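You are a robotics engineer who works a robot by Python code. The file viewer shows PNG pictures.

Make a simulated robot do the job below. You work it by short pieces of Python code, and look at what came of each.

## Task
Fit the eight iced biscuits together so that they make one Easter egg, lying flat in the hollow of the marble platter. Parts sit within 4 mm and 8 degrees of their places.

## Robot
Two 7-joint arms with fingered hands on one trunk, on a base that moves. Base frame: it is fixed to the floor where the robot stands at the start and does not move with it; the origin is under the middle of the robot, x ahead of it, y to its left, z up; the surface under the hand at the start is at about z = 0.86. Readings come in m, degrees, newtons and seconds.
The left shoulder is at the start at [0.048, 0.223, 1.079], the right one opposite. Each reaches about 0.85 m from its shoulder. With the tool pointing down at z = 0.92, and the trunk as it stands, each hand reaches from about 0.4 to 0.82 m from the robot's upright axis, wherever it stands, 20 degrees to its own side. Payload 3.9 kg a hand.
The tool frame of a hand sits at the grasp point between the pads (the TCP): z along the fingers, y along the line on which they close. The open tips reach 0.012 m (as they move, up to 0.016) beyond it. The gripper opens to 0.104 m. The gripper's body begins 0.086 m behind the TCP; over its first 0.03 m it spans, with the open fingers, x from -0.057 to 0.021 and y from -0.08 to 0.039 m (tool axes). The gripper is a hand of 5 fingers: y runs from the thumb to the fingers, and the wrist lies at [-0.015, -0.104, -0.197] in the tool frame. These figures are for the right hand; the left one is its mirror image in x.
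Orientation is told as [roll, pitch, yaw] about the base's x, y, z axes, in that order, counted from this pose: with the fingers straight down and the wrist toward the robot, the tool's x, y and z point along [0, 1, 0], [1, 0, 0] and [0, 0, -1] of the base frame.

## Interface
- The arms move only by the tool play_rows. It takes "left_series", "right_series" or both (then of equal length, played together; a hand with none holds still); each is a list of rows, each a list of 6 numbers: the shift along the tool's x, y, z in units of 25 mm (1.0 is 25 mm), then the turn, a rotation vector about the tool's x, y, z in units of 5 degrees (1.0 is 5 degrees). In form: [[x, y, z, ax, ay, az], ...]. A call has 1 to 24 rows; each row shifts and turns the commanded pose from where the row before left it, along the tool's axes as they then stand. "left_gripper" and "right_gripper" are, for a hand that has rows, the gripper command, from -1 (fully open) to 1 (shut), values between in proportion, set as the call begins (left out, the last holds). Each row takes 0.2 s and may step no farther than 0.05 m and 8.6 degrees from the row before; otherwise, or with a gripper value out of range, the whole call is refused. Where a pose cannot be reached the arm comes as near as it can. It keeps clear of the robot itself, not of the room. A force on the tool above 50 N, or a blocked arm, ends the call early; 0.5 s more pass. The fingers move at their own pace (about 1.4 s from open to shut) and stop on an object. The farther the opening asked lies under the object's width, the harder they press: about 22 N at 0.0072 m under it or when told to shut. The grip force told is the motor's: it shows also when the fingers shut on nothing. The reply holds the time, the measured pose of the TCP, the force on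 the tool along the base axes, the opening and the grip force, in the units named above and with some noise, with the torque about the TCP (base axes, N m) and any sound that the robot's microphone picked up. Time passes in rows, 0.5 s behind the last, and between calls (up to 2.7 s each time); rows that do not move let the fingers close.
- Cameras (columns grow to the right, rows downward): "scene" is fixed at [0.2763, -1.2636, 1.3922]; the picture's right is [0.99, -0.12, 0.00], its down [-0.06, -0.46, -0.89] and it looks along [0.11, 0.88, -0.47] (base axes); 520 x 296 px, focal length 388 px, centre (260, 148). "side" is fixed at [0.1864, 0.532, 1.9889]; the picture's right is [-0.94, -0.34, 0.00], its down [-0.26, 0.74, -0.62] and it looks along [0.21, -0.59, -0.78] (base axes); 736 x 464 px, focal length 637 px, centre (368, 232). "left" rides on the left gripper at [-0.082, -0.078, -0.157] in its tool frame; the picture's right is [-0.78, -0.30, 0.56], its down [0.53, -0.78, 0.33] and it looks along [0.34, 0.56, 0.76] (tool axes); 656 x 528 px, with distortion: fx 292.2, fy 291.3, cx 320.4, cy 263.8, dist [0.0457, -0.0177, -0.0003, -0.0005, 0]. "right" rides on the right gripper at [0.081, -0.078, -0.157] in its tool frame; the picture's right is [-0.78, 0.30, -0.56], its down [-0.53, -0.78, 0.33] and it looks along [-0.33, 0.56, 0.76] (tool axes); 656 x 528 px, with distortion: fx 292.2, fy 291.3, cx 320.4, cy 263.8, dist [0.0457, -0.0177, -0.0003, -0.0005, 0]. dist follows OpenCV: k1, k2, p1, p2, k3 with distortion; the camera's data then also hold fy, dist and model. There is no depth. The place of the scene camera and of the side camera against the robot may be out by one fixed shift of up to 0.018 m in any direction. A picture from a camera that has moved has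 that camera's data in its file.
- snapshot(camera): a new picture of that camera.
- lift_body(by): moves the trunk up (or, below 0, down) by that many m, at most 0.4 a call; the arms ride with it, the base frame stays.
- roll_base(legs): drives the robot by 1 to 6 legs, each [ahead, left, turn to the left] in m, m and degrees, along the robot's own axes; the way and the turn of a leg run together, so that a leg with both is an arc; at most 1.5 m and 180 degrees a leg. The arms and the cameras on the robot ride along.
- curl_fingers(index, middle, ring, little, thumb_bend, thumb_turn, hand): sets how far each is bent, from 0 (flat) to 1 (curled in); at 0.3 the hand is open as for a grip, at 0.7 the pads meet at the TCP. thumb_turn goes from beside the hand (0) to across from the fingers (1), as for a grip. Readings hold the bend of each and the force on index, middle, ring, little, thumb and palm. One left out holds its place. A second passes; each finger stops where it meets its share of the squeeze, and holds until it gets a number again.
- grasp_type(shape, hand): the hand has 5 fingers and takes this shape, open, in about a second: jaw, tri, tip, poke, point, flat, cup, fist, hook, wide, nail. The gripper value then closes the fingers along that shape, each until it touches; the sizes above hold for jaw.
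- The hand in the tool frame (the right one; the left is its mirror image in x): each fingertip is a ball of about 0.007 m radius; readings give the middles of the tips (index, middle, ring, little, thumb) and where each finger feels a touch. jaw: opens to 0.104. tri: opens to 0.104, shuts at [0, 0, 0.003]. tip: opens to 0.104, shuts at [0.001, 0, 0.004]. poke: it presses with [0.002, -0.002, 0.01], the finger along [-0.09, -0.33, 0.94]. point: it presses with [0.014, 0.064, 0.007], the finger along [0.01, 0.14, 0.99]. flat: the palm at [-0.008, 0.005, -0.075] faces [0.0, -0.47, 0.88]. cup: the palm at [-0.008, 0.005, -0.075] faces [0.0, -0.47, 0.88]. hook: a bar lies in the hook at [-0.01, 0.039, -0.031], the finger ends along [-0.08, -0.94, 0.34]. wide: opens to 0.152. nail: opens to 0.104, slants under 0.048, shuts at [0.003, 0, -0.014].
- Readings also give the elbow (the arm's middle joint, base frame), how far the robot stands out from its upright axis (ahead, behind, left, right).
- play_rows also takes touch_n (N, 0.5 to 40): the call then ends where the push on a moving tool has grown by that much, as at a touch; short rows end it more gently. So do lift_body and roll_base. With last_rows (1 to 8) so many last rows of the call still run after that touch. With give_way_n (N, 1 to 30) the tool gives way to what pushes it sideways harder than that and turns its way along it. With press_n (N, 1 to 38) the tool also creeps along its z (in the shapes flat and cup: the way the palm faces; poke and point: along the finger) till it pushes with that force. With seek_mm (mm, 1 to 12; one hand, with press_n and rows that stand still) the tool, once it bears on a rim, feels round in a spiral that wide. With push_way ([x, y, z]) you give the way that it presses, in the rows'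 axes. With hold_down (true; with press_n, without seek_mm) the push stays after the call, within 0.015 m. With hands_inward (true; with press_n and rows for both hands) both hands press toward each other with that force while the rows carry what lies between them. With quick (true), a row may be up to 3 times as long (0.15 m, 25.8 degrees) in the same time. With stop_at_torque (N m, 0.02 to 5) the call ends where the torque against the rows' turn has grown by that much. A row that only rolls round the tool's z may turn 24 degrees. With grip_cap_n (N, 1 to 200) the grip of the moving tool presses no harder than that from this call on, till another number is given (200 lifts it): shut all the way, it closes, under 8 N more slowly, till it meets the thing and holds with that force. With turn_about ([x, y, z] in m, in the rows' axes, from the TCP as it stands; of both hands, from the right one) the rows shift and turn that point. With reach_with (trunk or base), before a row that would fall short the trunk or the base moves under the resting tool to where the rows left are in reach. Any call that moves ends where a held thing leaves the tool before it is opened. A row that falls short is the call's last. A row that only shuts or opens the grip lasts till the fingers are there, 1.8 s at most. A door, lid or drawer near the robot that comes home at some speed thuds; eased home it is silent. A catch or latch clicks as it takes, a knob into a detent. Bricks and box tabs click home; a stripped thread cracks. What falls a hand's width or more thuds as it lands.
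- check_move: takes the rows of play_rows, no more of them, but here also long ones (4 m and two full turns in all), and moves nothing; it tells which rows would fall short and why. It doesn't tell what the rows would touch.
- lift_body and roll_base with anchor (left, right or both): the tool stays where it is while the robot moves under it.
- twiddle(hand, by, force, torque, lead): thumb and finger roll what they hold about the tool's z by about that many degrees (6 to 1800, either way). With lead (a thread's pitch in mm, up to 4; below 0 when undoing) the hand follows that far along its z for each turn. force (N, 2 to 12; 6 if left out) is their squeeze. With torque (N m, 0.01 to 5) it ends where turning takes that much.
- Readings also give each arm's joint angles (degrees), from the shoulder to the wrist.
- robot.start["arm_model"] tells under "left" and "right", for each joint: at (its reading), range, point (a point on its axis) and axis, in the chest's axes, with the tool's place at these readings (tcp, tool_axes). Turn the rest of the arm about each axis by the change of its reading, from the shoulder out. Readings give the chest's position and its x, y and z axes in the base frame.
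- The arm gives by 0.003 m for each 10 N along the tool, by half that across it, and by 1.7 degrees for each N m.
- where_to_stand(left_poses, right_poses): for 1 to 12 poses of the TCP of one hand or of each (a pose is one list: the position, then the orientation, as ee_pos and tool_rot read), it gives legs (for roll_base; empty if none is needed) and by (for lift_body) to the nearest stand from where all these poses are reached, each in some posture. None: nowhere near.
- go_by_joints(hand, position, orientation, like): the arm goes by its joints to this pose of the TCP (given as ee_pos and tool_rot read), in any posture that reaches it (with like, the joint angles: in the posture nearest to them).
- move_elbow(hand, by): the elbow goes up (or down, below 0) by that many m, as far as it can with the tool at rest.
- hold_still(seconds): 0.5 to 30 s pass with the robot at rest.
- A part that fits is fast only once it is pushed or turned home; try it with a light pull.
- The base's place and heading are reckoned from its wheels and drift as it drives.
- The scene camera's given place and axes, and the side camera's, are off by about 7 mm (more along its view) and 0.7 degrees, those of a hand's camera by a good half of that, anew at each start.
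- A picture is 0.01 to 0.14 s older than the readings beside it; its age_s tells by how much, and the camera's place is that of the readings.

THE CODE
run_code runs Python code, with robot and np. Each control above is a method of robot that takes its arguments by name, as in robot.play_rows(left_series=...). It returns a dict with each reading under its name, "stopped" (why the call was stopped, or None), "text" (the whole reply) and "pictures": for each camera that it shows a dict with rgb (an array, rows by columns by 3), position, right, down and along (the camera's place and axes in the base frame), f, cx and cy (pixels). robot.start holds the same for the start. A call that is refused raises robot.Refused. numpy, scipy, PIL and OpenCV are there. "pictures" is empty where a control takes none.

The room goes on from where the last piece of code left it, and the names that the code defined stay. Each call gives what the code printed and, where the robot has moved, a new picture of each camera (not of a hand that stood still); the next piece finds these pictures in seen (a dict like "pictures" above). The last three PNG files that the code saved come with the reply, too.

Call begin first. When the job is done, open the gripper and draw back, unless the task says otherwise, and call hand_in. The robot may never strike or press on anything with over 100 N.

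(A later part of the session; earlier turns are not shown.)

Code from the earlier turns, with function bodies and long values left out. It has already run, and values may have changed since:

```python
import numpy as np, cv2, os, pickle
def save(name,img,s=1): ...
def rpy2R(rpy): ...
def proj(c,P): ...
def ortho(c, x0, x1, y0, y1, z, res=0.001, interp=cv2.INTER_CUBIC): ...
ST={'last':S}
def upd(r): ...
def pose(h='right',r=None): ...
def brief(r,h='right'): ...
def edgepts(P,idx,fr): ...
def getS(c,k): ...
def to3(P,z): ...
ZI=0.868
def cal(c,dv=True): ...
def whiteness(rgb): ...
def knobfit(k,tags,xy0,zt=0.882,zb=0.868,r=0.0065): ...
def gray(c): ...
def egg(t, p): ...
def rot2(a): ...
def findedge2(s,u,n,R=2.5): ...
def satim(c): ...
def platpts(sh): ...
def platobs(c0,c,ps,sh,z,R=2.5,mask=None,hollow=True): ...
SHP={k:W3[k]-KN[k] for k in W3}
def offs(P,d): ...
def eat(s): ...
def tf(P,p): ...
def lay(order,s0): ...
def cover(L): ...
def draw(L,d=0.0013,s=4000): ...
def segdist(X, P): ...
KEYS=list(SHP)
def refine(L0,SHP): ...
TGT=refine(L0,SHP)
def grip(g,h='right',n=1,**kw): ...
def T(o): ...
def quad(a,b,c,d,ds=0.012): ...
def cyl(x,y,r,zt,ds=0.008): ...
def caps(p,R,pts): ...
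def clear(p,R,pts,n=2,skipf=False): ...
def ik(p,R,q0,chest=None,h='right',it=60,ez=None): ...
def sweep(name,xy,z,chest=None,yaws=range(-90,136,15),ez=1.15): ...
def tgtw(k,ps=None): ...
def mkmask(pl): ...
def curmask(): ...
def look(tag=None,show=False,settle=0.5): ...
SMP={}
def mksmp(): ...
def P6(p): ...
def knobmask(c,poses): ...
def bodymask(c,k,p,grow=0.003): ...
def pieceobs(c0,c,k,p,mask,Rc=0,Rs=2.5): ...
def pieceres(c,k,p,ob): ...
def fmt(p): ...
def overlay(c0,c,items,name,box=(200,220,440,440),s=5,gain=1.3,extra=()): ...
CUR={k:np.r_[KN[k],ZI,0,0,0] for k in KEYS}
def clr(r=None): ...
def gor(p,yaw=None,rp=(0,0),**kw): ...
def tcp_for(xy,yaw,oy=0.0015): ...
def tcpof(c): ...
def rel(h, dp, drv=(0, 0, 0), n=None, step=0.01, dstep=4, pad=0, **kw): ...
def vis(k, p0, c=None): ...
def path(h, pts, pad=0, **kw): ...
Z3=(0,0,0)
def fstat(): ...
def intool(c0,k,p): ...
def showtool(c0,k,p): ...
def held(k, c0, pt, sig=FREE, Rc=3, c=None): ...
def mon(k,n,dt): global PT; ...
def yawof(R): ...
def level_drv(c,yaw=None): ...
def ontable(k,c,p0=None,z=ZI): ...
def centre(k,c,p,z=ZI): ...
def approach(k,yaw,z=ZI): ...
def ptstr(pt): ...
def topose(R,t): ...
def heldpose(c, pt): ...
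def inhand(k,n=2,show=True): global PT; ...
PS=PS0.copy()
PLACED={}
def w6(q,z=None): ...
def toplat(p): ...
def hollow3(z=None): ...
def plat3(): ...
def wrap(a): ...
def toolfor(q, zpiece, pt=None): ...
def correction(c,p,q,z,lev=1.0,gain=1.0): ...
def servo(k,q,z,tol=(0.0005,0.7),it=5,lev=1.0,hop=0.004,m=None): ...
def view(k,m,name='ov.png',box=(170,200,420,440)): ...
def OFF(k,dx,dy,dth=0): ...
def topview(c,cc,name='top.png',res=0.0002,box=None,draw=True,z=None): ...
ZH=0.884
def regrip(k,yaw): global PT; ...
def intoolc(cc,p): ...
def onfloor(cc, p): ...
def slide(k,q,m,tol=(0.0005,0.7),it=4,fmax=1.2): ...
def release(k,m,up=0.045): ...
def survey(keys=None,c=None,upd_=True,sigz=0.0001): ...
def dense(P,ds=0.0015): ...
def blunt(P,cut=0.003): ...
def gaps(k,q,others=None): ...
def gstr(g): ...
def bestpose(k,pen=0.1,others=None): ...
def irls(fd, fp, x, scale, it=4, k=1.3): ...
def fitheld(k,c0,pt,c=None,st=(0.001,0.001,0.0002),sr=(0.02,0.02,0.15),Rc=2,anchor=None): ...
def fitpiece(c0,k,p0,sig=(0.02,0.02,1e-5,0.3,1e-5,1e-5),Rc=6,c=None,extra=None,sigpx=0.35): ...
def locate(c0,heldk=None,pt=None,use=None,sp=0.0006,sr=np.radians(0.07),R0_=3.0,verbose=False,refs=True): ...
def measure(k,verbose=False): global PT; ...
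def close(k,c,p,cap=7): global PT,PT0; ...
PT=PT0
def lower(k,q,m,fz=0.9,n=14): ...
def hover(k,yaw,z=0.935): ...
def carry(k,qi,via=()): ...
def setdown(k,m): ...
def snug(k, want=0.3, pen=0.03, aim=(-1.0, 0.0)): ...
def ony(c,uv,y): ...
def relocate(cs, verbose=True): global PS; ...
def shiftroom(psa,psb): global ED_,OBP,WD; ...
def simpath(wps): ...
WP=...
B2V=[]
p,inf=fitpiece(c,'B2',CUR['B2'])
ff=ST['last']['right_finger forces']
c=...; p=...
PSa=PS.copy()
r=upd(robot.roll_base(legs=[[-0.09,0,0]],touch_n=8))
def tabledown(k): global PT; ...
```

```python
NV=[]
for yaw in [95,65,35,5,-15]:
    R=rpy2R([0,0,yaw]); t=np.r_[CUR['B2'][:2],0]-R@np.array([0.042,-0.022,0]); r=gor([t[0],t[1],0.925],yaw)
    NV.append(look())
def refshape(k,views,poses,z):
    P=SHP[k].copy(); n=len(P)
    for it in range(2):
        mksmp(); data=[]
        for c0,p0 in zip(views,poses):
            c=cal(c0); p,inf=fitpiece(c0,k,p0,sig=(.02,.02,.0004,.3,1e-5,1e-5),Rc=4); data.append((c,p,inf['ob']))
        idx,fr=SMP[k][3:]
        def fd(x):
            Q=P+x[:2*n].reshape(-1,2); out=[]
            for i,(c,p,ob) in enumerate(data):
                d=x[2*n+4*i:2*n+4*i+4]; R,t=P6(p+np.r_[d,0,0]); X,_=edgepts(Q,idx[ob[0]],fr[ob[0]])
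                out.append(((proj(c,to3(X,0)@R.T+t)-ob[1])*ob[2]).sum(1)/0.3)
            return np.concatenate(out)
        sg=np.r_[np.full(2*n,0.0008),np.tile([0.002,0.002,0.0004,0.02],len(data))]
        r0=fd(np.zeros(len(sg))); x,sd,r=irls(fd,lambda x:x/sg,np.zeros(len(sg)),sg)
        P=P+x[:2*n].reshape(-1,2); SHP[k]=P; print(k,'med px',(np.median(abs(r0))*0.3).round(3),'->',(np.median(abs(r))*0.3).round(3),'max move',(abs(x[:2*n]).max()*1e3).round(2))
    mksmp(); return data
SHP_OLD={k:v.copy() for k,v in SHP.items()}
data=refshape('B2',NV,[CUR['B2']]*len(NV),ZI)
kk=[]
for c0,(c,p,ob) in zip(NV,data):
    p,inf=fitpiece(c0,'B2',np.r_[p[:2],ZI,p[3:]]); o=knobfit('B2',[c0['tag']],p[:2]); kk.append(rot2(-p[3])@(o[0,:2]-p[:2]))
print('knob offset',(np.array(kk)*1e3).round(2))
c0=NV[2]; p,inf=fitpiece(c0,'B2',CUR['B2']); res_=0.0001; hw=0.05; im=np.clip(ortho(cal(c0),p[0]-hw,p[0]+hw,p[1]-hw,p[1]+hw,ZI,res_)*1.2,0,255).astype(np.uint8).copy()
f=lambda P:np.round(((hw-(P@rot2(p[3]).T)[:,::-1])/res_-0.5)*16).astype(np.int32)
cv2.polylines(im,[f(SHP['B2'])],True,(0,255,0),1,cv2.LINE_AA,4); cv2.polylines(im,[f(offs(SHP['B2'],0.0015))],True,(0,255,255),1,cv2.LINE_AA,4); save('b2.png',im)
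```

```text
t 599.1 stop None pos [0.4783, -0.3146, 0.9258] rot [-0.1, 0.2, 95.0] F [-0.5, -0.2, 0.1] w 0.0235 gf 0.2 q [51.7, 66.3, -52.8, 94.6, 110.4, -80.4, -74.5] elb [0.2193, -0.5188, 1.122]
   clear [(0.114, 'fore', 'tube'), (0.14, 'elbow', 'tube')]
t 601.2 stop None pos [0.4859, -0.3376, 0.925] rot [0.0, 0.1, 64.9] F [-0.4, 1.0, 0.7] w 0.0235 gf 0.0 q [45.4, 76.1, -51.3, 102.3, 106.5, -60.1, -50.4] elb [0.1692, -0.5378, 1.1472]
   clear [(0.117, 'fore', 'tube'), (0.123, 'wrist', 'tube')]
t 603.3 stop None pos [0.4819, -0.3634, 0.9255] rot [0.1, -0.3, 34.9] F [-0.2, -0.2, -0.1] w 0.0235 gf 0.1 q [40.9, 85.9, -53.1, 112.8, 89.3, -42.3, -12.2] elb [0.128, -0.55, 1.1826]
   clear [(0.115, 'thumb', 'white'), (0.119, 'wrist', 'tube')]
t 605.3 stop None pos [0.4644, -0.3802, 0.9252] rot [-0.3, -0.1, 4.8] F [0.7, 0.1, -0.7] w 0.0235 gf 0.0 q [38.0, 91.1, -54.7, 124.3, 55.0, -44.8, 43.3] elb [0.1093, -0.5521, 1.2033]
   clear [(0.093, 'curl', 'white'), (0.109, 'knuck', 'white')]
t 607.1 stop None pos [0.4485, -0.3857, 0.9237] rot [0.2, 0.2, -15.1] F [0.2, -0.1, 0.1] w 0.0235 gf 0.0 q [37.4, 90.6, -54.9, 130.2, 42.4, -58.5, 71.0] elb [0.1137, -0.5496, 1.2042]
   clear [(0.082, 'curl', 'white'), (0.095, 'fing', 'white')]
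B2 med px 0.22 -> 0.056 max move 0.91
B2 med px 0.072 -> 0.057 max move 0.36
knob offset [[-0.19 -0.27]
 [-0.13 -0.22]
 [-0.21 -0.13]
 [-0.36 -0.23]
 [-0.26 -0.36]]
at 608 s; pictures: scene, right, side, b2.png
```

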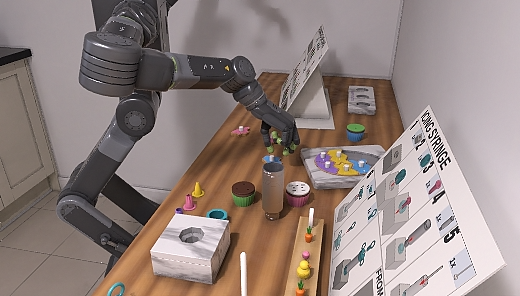

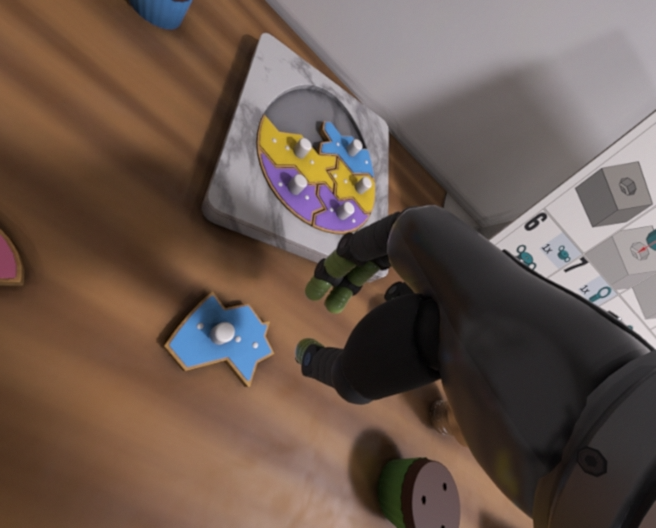

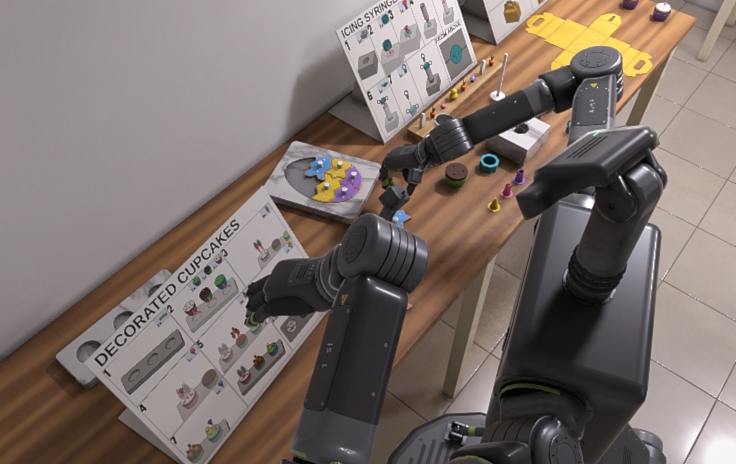

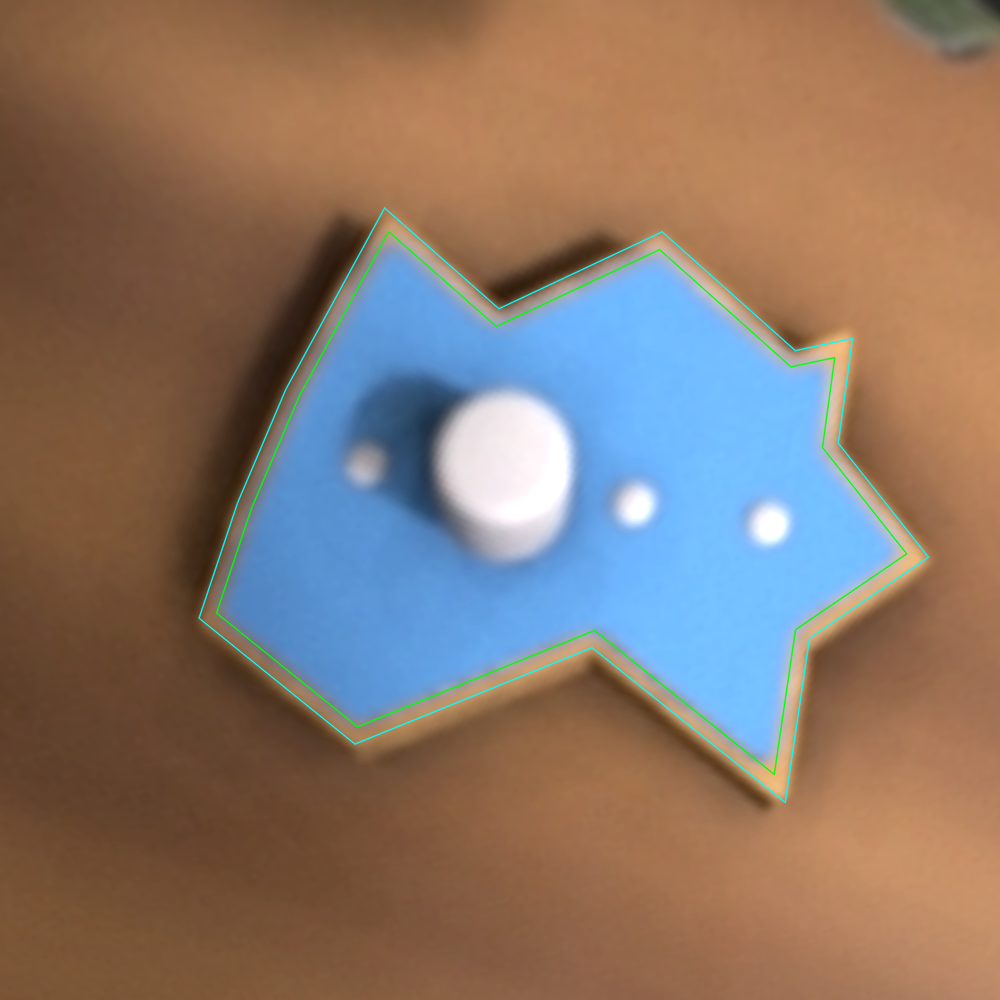

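```python
CUR['B2']=fitpiece(NV[-1],'B2',CUR['B2'])[0]; b2=CUR['B2'].copy()
BL={k:blunt(SHP[k]) for k in KEYS}; DN={k:dense(BL[k]) for k in KEYS}
grip(0.3); cs=[]
for p_,y_ in [([0.62,-0.45,0.98],0),([0.66,-0.46,0.96],-10),([0.68,-0.43,0.97],10)]:
    gor(p_,y_); cs.append(look())
relocate(cs); shiftroom(PSa,PS); CUR['B2']=b2
qs_=[]
for c_ in cs: c,cc,o=survey(c=c_); qs_.append(o)
for k in PLACED: PLACED[k]=np.mean([o[k] for o in qs_],0)
for k in PLACED: print(k,gstr(gaps(k,PLACED[k])))
TGT_OLD=dict(TGT); T2=refine(TGT,SHP)
qi=bestpose('B2',0.02)
topview(cs[1],locate(cs[1])[0])
```

```text
t 610.5 stop None pos [0.6218, -0.451, 0.9803] rot [0.0, 0.2, 0.3] F [-0.2, 0.5, 0.9] w 0.0355 gf 0.1 q [57.7, 67.0, -49.2, 86.7, 67.6, -62.7, 15.6] elb [0.2216, -0.5188, 1.1389]
   clear [(0.101, 'curl', 'syrsign'), (0.101, 'knuck', 'syrsign')]
t 612.1 stop None pos [0.6597, -0.4601, 0.9598] rot [0.3, -0.2, -9.8] F [-0.8, 1.3, 0.0] w 0.0355 gf 0.1 q [59.7, 59.5, -50.5, 77.7, 58.2, -63.2, 24.0] elb [0.2537, -0.4979, 1.1247]
   clear [(0.07, 'knuck', 'wall'), (0.073, 'fing', 'wall')]
t 614.3 stop None pos [0.6791, -0.4302, 0.969] rot [-0.1, 0.2, 9.9] F [0.0, 0.4, -0.3] w 0.0355 gf 0.0 q [63.1, 54.7, -49.3, 69.8, 70.3, -63.2, -2.5] elb [0.2811, -0.4813, 1.122]
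   clear [(0.053, 'knuck', 'wall'), (0.067, 'curl', 'wall')]
PS shift mm [ 1.98 -0.04] deg 0.108 dz -0.43 med 0.12 2228
  locate dv [-0.02 -0.05 -0.09] [ 0.77  0.2  -0.19] n [3, 111] {} med 0.09 sd [0.22 0.28 0.14]
  V2 dx -0.02 dy 0.48 dth -0.00 z 884.0 n 115 med 0.11 sd [0.03 0.04 0.1  0.07] 
  V1 dx -0.37 dy 0.04 dth -0.31 z 884.0 n 119 med 0.12 sd [0.03 0.05 0.1  0.08] 
  Y1 dx -0.27 dy 0.56 dth -0.31 z 884.0 n 162 med 0.08 sd [0.04 0.03 0.1  0.06] 
  Y2 dx -1.06 dy -0.16 dth 0.48 z 884.0 n 119 med 0.10 sd [0.05 0.05 0.1  0.1 ] 
  B1 dx -1.03 dy 0.20 dth -0.31 z 884.0 n 140 med 0.12 sd [0.06 0.05 0.1  0.09] 
  locate dv [-0.03  0.02 -0.  ] [ 0.08 -0.09  0.62] n [9, 72] {} med 0.06 sd [0.3  0.27 0.15]
  V2 dx -0.50 dy 0.47 dth 0.03 z 884.0 n 114 med 0.14 sd [0.03 0.03 0.1  0.05] 
  V1 dx -0.85 dy -0.06 dth -0.35 z 884.0 n 119 med 0.14 sd [0.03 0.04 0.1  0.07] 
  Y1 dx -0.65 dy 0.58 dth -0.30 z 884.0 n 162 med 0.10 sd [0.02 0.02 0.09 0.04] 
  Y2 dx -1.44 dy -0.28 dth 0.50 z 884.0 n 119 med 0.11 sd [0.04 0.04 0.1  0.08] 
  B1 dx -1.23 dy 0.18 dth -0.23 z 884.0 n 141 med 0.09 sd [0.04 0.04 0.1  0.07] 
  locate dv [-0.02  0.04 -0.03] [ 0.16 -0.49  0.5 ] n [10, 68] {} med 0.05 sd [0.32 0.28 0.15]
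  V2 dx -0.26 dy 0.46 dth -0.00 z 884.0 n 114 med 0.13 sd [0.03 0.03 0.1  0.06] 
  V1 dx -0.66 dy -0.04 dth -0.36 z 884.0 n 120 med 0.16 sd [0.03 0.04 0.1  0.07] 
  Y1 dx -0.48 dy 0.55 dth -0.34 z 884.0 n 162 med 0.11 sd [0.02 0.03 0.1  0.04] 
  Y2 dx -1.29 dy -0.25 dth 0.47 z 884.0 n 119 med 0.14 sd [0.04 0.05 0.1  0.08] 
  B1 dx -1.12 dy 0.19 dth -0.25 z 884.0 n 140 med 0.10 sd [0.04 0.05 0.1  0.07] 
V2 wall -0.28 V1 1.11 Y1 0.73
V1 wall -0.18 V2 1.11 Y1 0.38 Y2 0.28
Y1 wall -0.11 V2 0.73 V1 0.38 Y2 0.70 B1 0.80
Y2 wall 0.08 V1 0.28 Y1 0.70 B1 0.81
B1 wall 1.04 Y1 0.80 Y2 0.81
icing gap 0.004145124621893444 wall gap 0.002356271479974852 rms 0.17373026038746048
V1 [-68.5 -24.8] -149.4 inner -0.02±0.18 arc -0.01±0.11
P1 [ 63.1 -21.3] -167.1 inner -0.02±0.10 arc -0.01±0.13
P2 [63.4 23.3] 76.0 inner 0.02±0.19 arc -0.00±0.15
Y1 [-22.8  28.7] -55.1 inner -0.01±0.13 arc -0.00±0.06
B1 [ 19.5 -30.7] -28.3 inner 0.04±0.11 arc 0.04±0.05
Y2 [-24.6 -45.3] -91.1 inner 0.04±0.41 arc -0.02±0.08
B2 [17.5 40.1] 98.8 inner 0.01±0.10 arc 0.01±0.07
V2 [-66.3  27.4] 37.0 inner -0.00±0.12 arc -0.00±0.14
best B2 [-0.24 -0.09 -0.62] wall 0.83 Y1 0.92 B1 0.91
at 615 s; pictures: scene, right, side, top.png
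```

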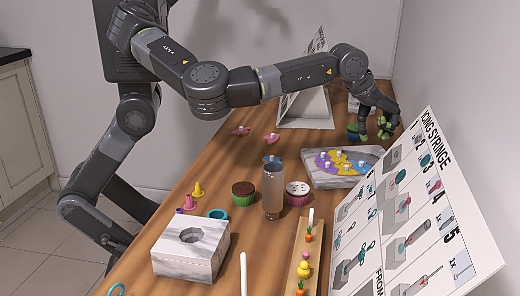

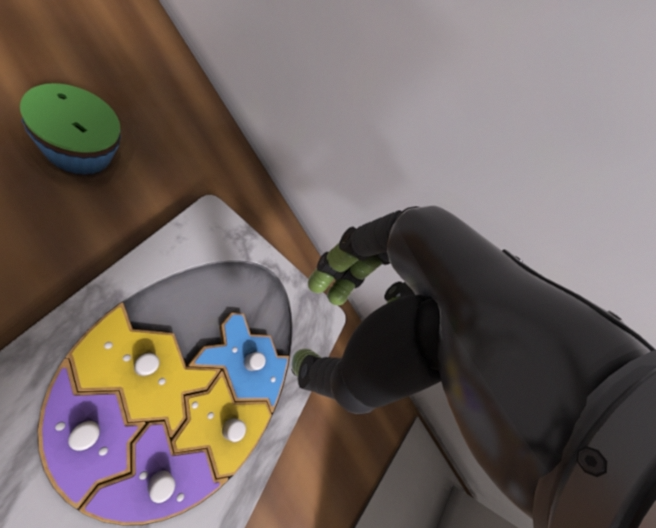

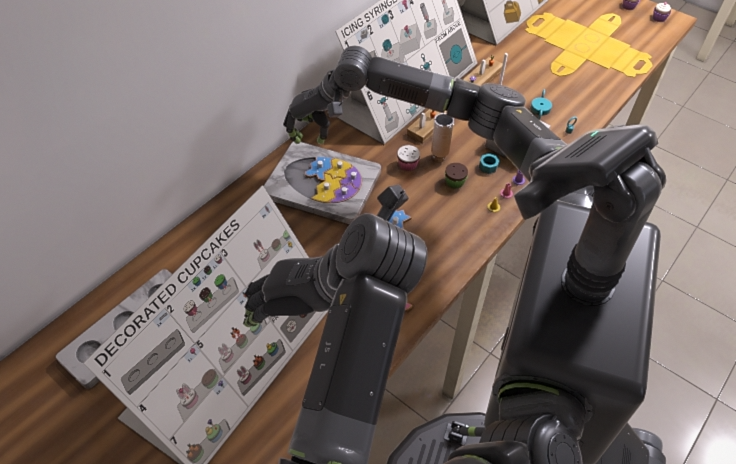

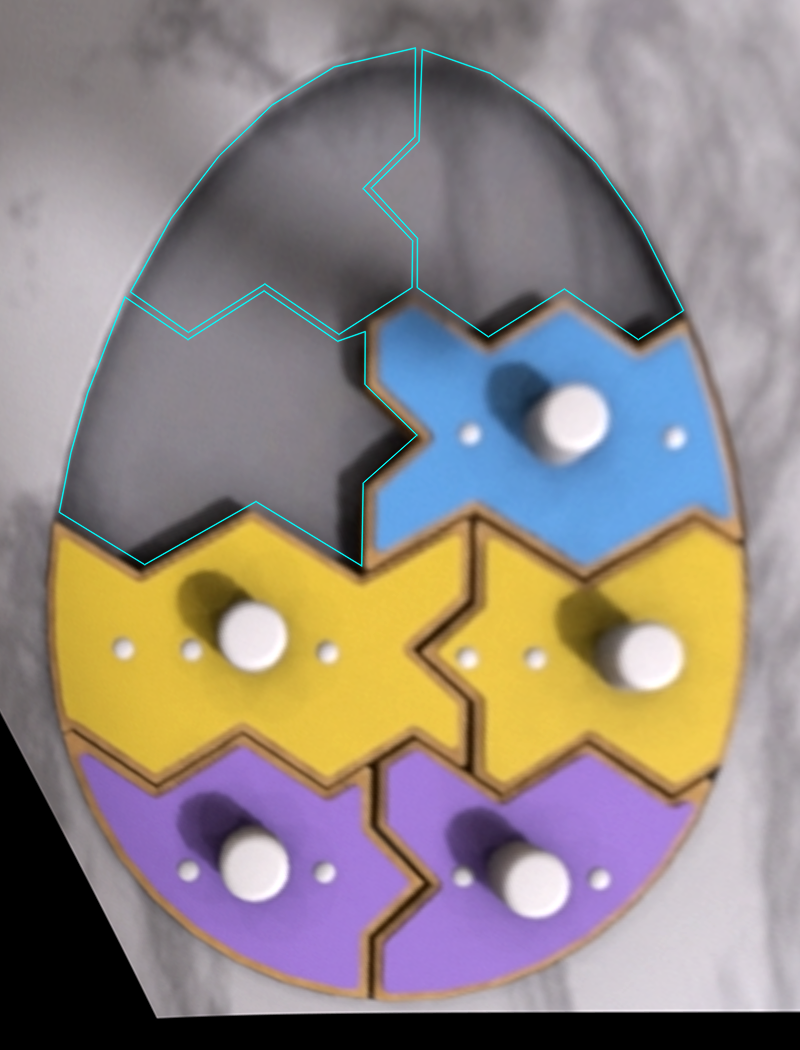

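```python
print(fmt(CUR['B2']))
hover('B2',-15)
c,p=approach('B2',-15); c,p=close('B2',c,p)
rel('right',(0,0,0.008),n=3); c,p=inhand('B2',show=False)
m=carry('B2',qi)
m=servo('B2',qi,0.8955,lev=0.7,m=m,tol=(0.0004,0.5),it=4); view('B2',m)
```

```text
[438.9 -340.0 868.0 mm, th 90.42, tilt 0.00 -0.00]
t 618.3 stop None pos [0.4384, -0.3406, 0.9802] rot [0.0, 0.2, -14.7] F [-0.1, 1.0, -0.5] w 0.0355 gf 0.0 q [44.9, 86.6, -49.6, 138.5, 49.4, -74.2, 71.3] elb [0.1294, -0.5496, 1.1892]
   clear [(0.154, 'curl', 'white'), (0.157, 'fing', 'white')]
t 619.6 stop None pos [0.4364, -0.3376, 0.9359] rot [0.2, -0.1, -15.3] F [0.6, 0.1, 0.1] w 0.0355 gf 0.0 q [39.2, 84.9, -53.9, 137.4, 39.6, -70.4, 76.1] elb [0.1335, -0.5476, 1.1796]
   clear [(0.128, 'curl', 'white'), (0.138, 'knuck', 'white')]
seen [438.6 -340.0 868.0 mm, th 90.23, tilt 0.00 -0.00] 86 0.08
  in tool [-0.81 -0.4  32.71] rpy [8.0000e-02 1.5000e-01 1.0555e+02]
  in tool [ 0.42  0.76 15.41] rpy [-8.0000e-02 -4.5000e-01  1.0523e+02]
  in tool [-1.03  0.56 13.9 ] rpy [-9.0000e-02 -4.6000e-01  1.0564e+02]
clear [(0.107, 'curl', 'white'), (0.108, 'knuck', 'white')]
  w 0.0291 gf 0.1 ff [0.0, 0.0, 0.1, 0.0, 0.1, 0.0] F [-0.26, 0.02, 0.01] tips [[0.0085, 0.0221, 0.0037], [-0.0084, 0.023, 0.004], [0.0002, -0.0218, 0.0032]] touch None 
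  w 0.0041 gf 6.0 ff [2.4, 4.2, 0.1, 0.0, 5.2, 0.0] F [-0.16, 0.2, -0.02] tips [[0.0089, 0.0075, 0.0038], [-0.0088, 0.0107, 0.0041], [0.0009, -0.0096, 0.003]] touch [[0.0038, 0.0055, 0.0037], [-0.0055, 0.0071, 0.0048], None, None, [-0.0004, -0.0031, 0.0023]] 
on table [440.2 -341.7 868.0 mm, th 87.44, tilt -0.00 0.00] 42 0.09
  pt [-1.19  2.03 13.89] [-6.000e-02 -4.600e-01  1.022e+02]
  held [-1.18  2.03 13.89] [ 8.0000e-02 -7.0000e-02  1.0212e+02] 41 0.08 [0.18 0.18 0.2  1.03 1.   0.36] [2.4, 4.2, 0.1, 0.0, 5.3, 0.0]
  held [-1.18  2.04 13.89] [ 6.0000e-02 -7.0000e-02  1.0216e+02] 41 0.08 [0.18 0.18 0.2  1.03 1.   0.36] [2.3, 4.2, 0.1, 0.1, 5.3, 0.1]
  at [439.8 -341.0 876.6 mm, th 87.39, tilt -0.35 0.14]
to [ 0.6553 -0.359   0.9319] -4.9
t 637.7 stop None pos [0.6544, -0.36, 0.9595] rot [0.3, -0.2, -5.2] F [1.0, -0.7, 0.3] w 0.004 gf 5.4 q [60.2, 55.4, -53.5, 89.4, 52.7, -68.0, 34.6] elb [0.2731, -0.4821, 1.1138]
   clear [(0.106, 'knuck', 'wall'), (0.107, 'cam', 'cupsign')]
t 638.7 stop None pos [0.6561, -0.3579, 0.9326] rot [-0.1, 0.0, -4.7] F [0.7, 0.1, 0.1] w 0.004 gf 6.0 q [57.6, 54.6, -54.3, 88.1, 50.8, -65.0, 34.6] elb [0.2725, -0.4792, 1.1042]
   clear [(0.102, 'elbow', 'tube'), (0.103, 'cam', 'cupsign')]
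  locate dv [0.01 0.07 0.06] [-0.37 -0.43 -0.06] n [17, 29] {'V2': 107, 'V1': 94, 'Y1': 156, 'Y2': 108, 'B1': 24} med 0.10 sd [0.26 0.19 0.22]
  B2 dx 0.12 dy 0.16 dth -0.79 | z 918.3 tilt 0.8 0.1 | F [ 0.  -0.1 -0.2] ff [2.5, 4.3, 5.1] | n 41 0.09 b0.07 | pt [-1.05  2.   13.88] [ 2.0000e-02 -8.8000e-01  1.0182e+02] | wall 0.49 Y1 1.49 B1 0.95
  B2 dx -0.15 dy -0.30 dth -0.79 | z 895.3 tilt 0.8 -0.0 | F [ 0.2 -0.1 -0.3] ff [2.5, 4.2, 5.2] | n 41 0.06 b0.06 | pt [-1.15  1.99 13.88] [-5.000e-02 -8.600e-01  1.018e+02] | wall 0.98 Y1 1.09 B1 0.75
at 641 s; pictures: scene, right, side, ov.png
```

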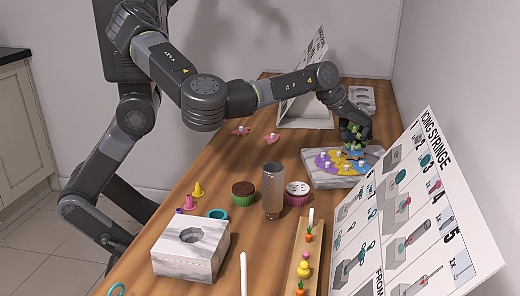

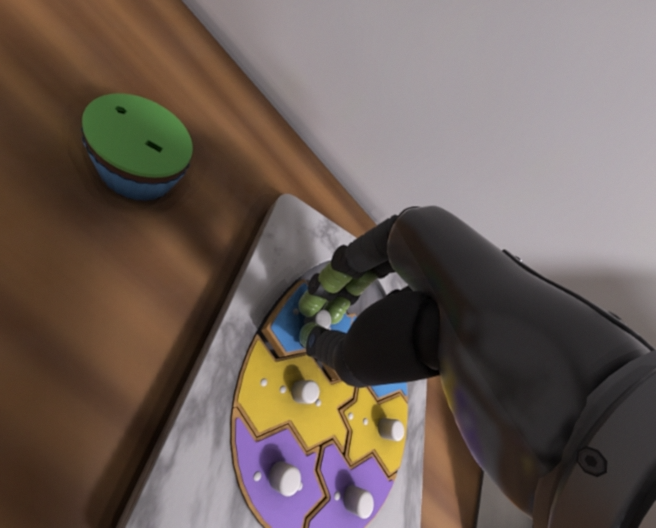

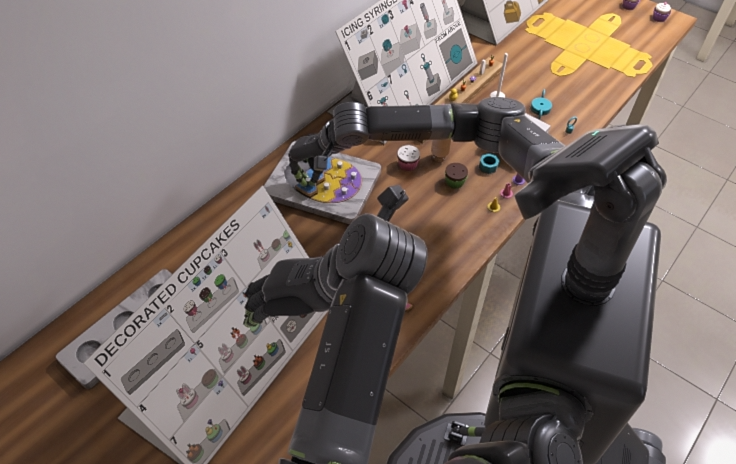

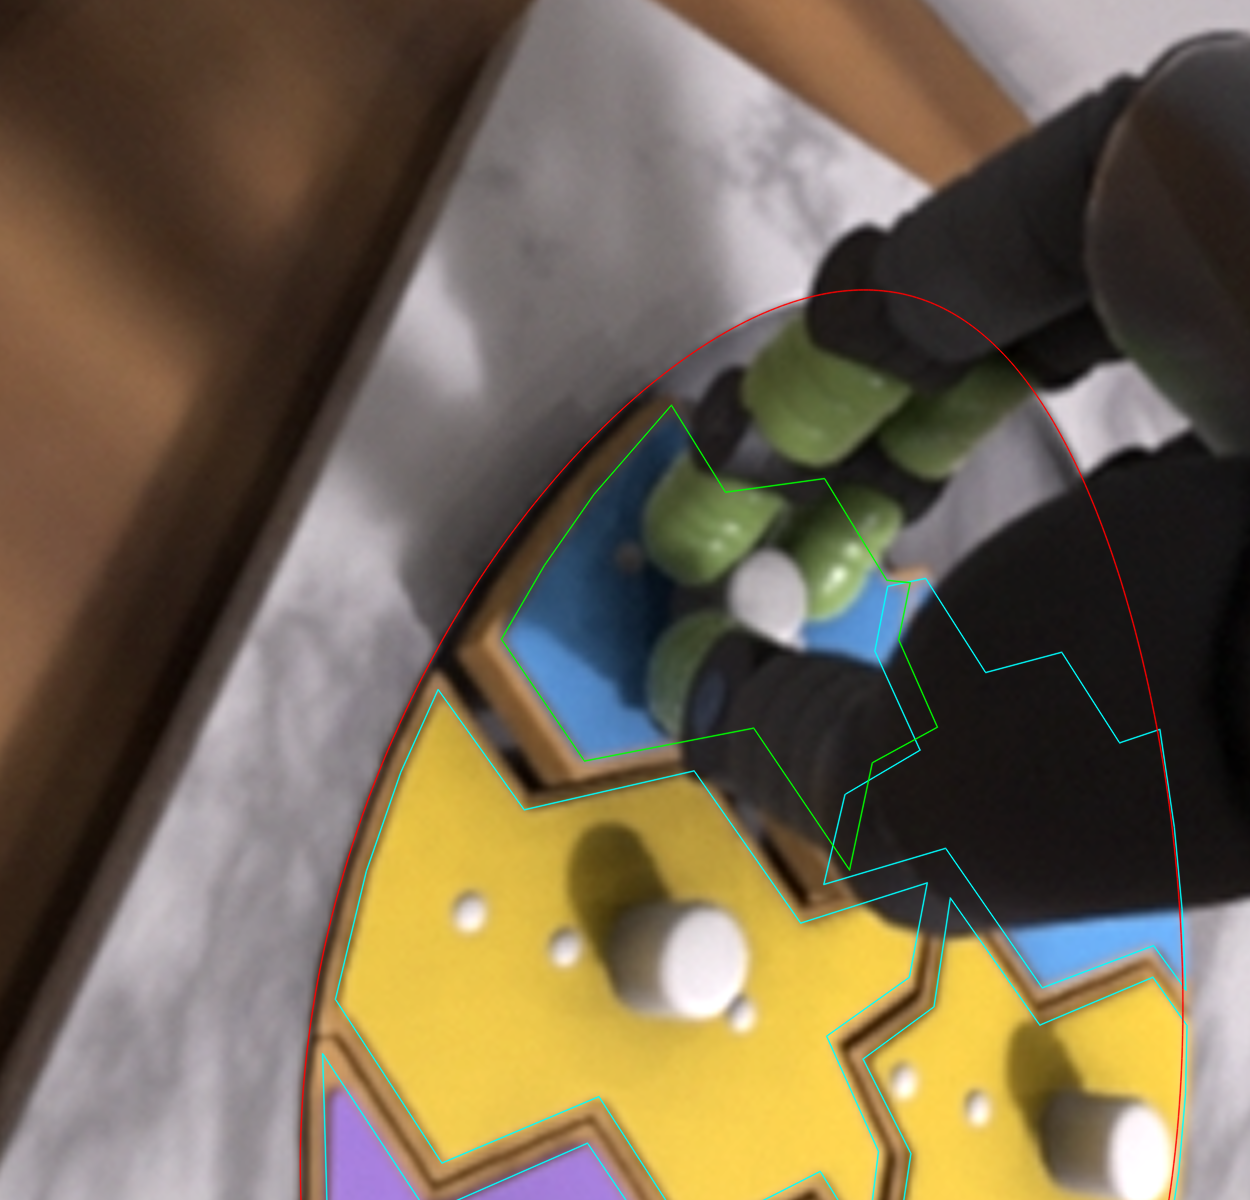

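```python
def lower2(k,q1,q2,m,fz=0.9,n=16):
    c,cc,p=m; tilt0=p[4:].copy()
    for i in range(n):
        rem=p[2]-ZH
        if rem<0.0005: break
        q=q1 if rem>0.0072 else q2
        dp,drv=correction(c,p,q,p[2],0,0.6 if rem>0.0045 else 0.25)
        dp[2]=-(0.0016 if rem>0.0072 else (0.0012 if rem>0.0045 else min(0.002,max(0.0008,rem-0.0003))))
        rel('right',dp,drv,n=2); c,cc,p=measure(k)
        if ST['last']['right_mean force'][2]>fz or np.degrees(np.linalg.norm(p[4:]-tilt0))>3.0: print('contact at',round(p[2]*1e3,1)); break
    return c,cc,p
m=lower2('B2',qi+[0.0003,0.0003,0],qi+[-0.0002,-0.0002,0],m); view('B2',m)
```

```text
B2 dx -0.37 dy 0.55 dth -0.18 | z 893.7 tilt 0.9 -0.0 | F [ 0.4 -0.1 -0. ] ff [2.5, 4.3, 5.2] | n 41 0.07 b0.04 | pt [-1.13  1.99 13.88] [ -0.11  -0.92 101.9 ] | wall 0.16 Y1 1.25 B1 1.38
  B2 dx -0.67 dy 0.06 dth -0.58 | z 892.4 tilt 0.9 -0.0 | F [-0.2  0.2 -0.1] ff [2.4, 4.3, 5.3] | n 41 0.09 b0.04 | pt [-1.14  2.03 13.88] [ -0.16  -0.9  101.98] | wall 0.76 Y1 0.79 B1 1.05
  B2 dx 0.33 dy 0.53 dth -0.62 | z 890.6 tilt 0.9 0.0 | F [ 0.2 -0.3 -0.3] ff [2.5, 4.2, 5.2] | n 41 0.06 b0.02 | pt [-1.16  2.04 13.88] [ -0.14  -0.82 101.92] | wall 0.04 Y1 1.65 B1 1.01
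  B2 dx -0.10 dy -0.62 dth -0.53 | z 889.8 tilt 0.8 0.1 | F [-0.   0.3 -0.3] ff [2.5, 4.1, 5.2] | n 41 0.06 b0.06 | pt [-1.19  2.05 13.88] [-7.0000e-02 -7.9000e-01  1.0204e+02] | wall 1.23 Y1 0.93 B1 0.49
  B2 dx -0.25 dy -0.05 dth -0.63 | z 888.3 tilt 0.8 0.0 | F [-0.1  0.1 -0.5] ff [2.5, 4.2, 5.1] | n 41 0.07 b0.05 | pt [-1.2   2.06 13.88] [-8.0000e-02 -7.8000e-01  1.0193e+02] | wall 0.80 Y1 1.12 B1 1.02
  B2 dx -0.61 dy 0.28 dth -0.53 | z 886.3 tilt 0.9 0.0 | F [-0.4 -0.  -0.3] ff [2.5, 4.3, 5.1] | n 41 0.07 b0.04 | pt [-1.25  2.03 13.88] [ -0.12  -0.82 102.03] | wall 0.56 Y1 0.92 B1 1.33
  B2 dx -0.88 dy -0.45 dth -0.58 | z 884.2 tilt 0.8 0.1 | F [ 0.   0.4 -0.5] ff [2.6, 4.4, 5.0] | n 41 0.07 b0.04 | pt [-1.26  2.06 13.88] [ -0.11  -0.78 101.99] | wall 1.30 Y1 0.48 B1 0.69
at 650 s; pictures: scene, right, side, ov.png
```

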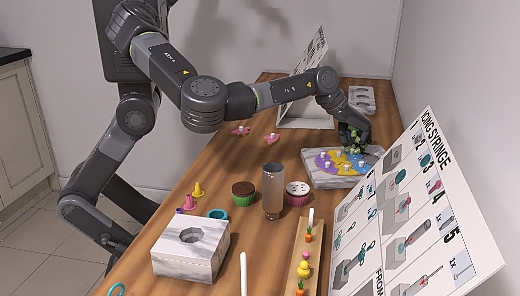

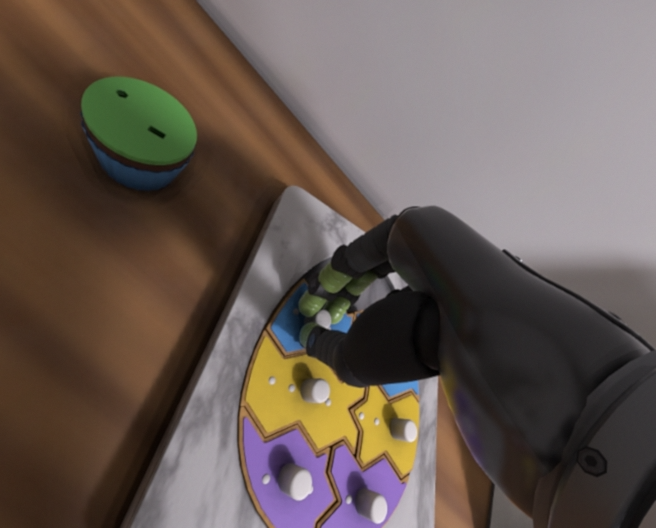

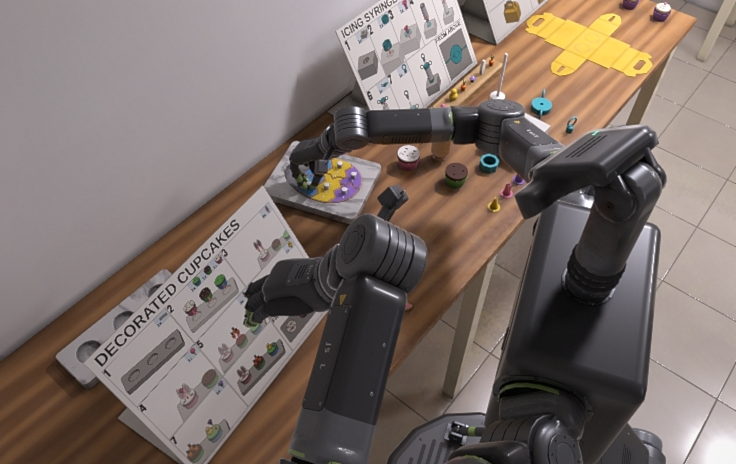

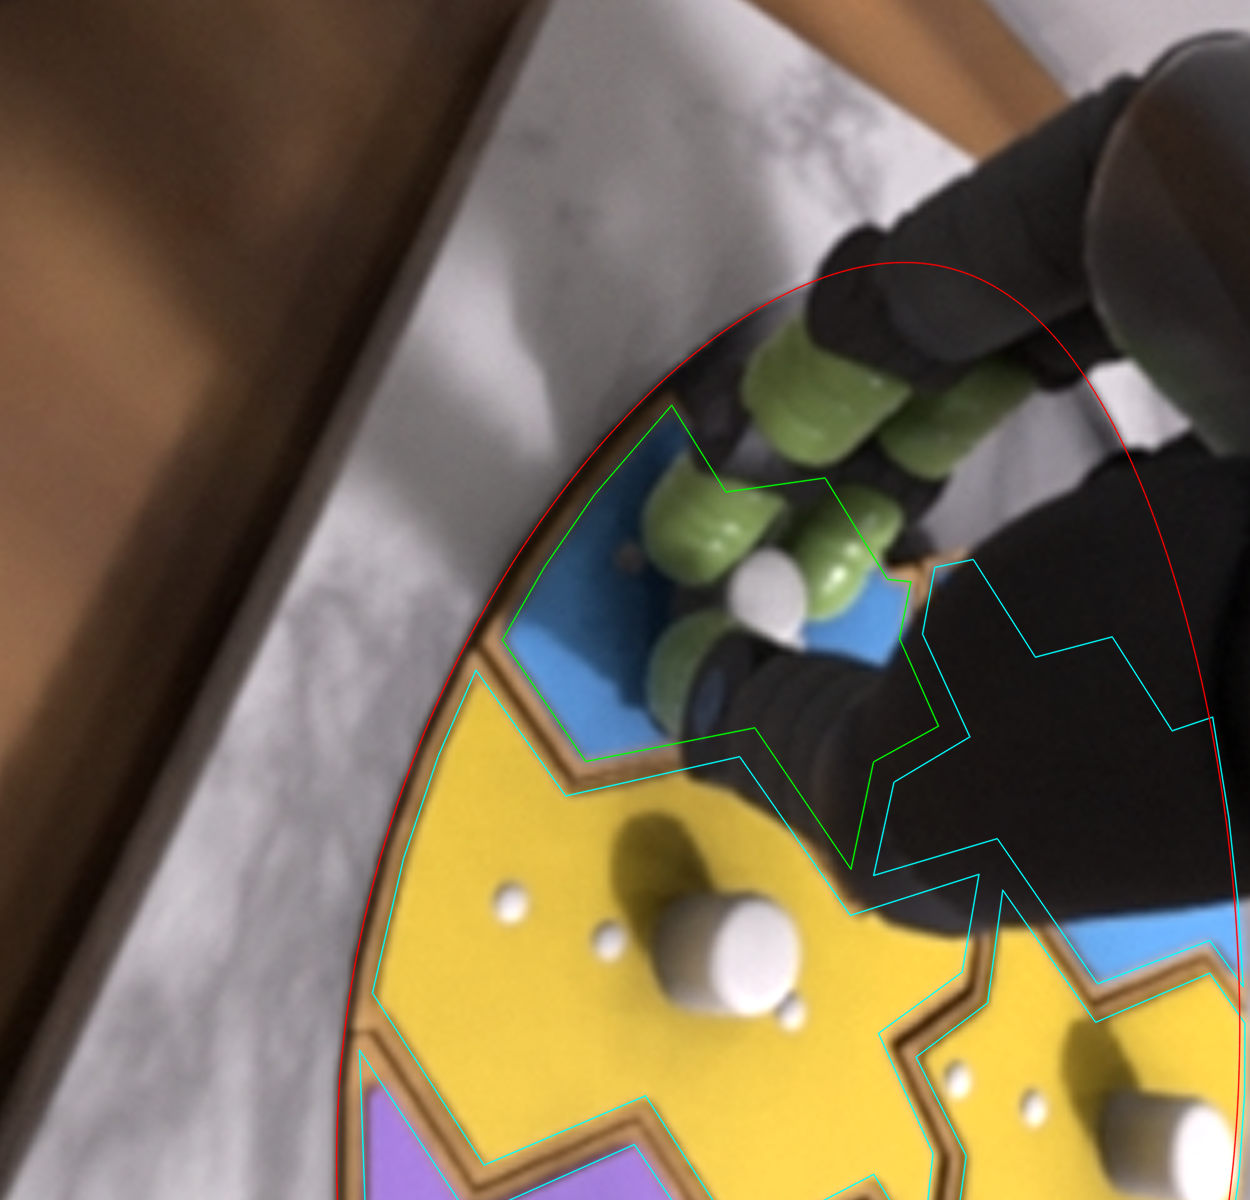

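```python
m=slide('B2',OFF('B2',-1.1,0.4,-0.3),m,tol=(0.0004,0.7),it=2)
m=setdown('B2',m); release('B2',m)
gor([0.67,-0.46,0.96],-8); c,cc,o=survey(); topview(c,cc)
for k in ['P2','P1']:
    print(k,fmt(CUR[k]),'turn',round(np.degrees(wrap(w6(TGT[k])[3]-CUR[k][3]))))
    sweep(' pick ',CUR[k][:2],0.882,yaws=range(-90,166,15)); sweep(' place',w6(TGT[k])[:2],0.90,yaws=range(-75,76,15))
```

```text
B2 dx -0.87 dy 0.49 dth -0.36 | z 885.0 tilt 0.7 0.1 | F [ 0.  -0.3 -0.3] ff [2.5, 4.2, 5.1] | n 41 0.06 b0.03 | pt [-1.31  2.03 13.88] [-9.0000e-02 -7.4000e-01  1.0216e+02] | wall 0.44 Y1 0.91 B1 1.42
  B2 dx -1.03 dy 0.99 dth -0.21 | z 883.7 tilt 0.6 -0.2 | F [0.  0.  0.3] ff [2.4, 4.5, 5.1] | n 41 0.05 b-0.07 | pt [-1.3   1.99 13.89] [ -0.29  -0.61 102.32] | wall 0.01 Y1 0.59 B1 1.71
  w 0.0126 gf 0.0 ff [0.0, 0.1, 0.0, 0.0, 0.1, 0.0] F [0.13, 0.14, 0.05] tips [[0.0096, 0.0138, 0.0044], [-0.0087, 0.0146, 0.0042], [0.0002, -0.0157, 0.0028]] touch None 
  w 0.0213 gf 0.0 ff [0.1, 0.0, 0.0, 0.0, 0.0, 0.0] F [-0.23, 0.32, -0.08] tips [[0.0096, 0.0184, 0.0036], [-0.0091, 0.0181, 0.0036], [-0.0003, -0.0187, 0.0029]] touch None 
t 659.6 stop None pos [0.6672, -0.4598, 0.9619] rot [-0.3, 0.1, -8.0] F [-0.5, 0.0, 0.5] w 0.0344 gf 0.0 q [60.8, 58.0, -50.7, 74.9, 59.1, -62.9, 20.1] elb [0.2612, -0.494, 1.1259]
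   clear [(0.061, 'knuck', 'wall'), (0.065, 'fing', 'wall')]
  locate dv [ 0.04  0.01 -0.04] [ 0.44 -0.09 -0.3 ] n [1, 73] {} med 0.07 sd [0.31 0.28 0.14]
  V2 dx -0.56 dy 0.53 dth 0.03 z 884.0 n 109 med 0.14 sd [0.03 0.03 0.1  0.05] 
  V1 dx -0.93 dy -0.02 dth -0.49 z 884.0 n 101 med 0.12 sd [0.03 0.04 0.1  0.07] 
  Y1 dx -0.98 dy 0.50 dth -0.45 z 884.1 n 162 med 0.11 sd [0.02 0.02 0.09 0.04] 
  Y2 dx -1.51 dy -0.28 dth 0.49 z 884.0 n 119 med 0.12 sd [0.03 0.04 0.1  0.08] 
  B1 dx -1.42 dy -0.04 dth -0.11 z 884.0 n 141 med 0.09 sd [0.04 0.04 0.1  0.07] 
  B2 dx -1.55 dy 0.88 dth -0.26 z 884.0 n 118 med 0.06 sd [0.04 0.03 0.1  0.07] 
P2 [463.8 -199.0 868.0 mm, th 0.11, tilt 0.00 0.00] turn 75
 pick  -90:9(ca-cup) -75:33(ca-cup) -60:60 -45:76 -30:79 -15:72 0:65 15:57 30:49(fi-cup) 45:46(fi-cup) 60:47(fi-cup) 75:46(fi-cup) 90:38(kn-cup) 105:36(kn-cup) 120:39(kn-cup) 135:42(cu-cup) 150:48(cu-cup) 165:22(wr-cup)
 place -75:65 -60:65 -45:60 -30:59 -15:59 0:51 15:46(kn-wal) 30:43(kn-wal) 45:44(kn-wal) 60:49(kn-wal) 75:--
P1 [373.3 -134.6 868.0 mm, th 0.11, tilt 0.00 0.00] turn -168
 pick  -90:-- -75:-- -60:-- -45:93 -30:88 -15:-- 0:-- 15:-- 30:-- 45:84 60:80 75:77 90:79 105:85 120:93 135:86 150:65 165:52
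 place -75:51 -60:50 -45:46(fi-wal) -30:45(fi-wal) -15:45(fi-wal) 0:37(kn-wal) 15:31(kn-wal) 30:29(kn-wal) 45:30(kn-wal) 60:-- 75:--
at 660 s; pictures: scene, right, side, top.png
```

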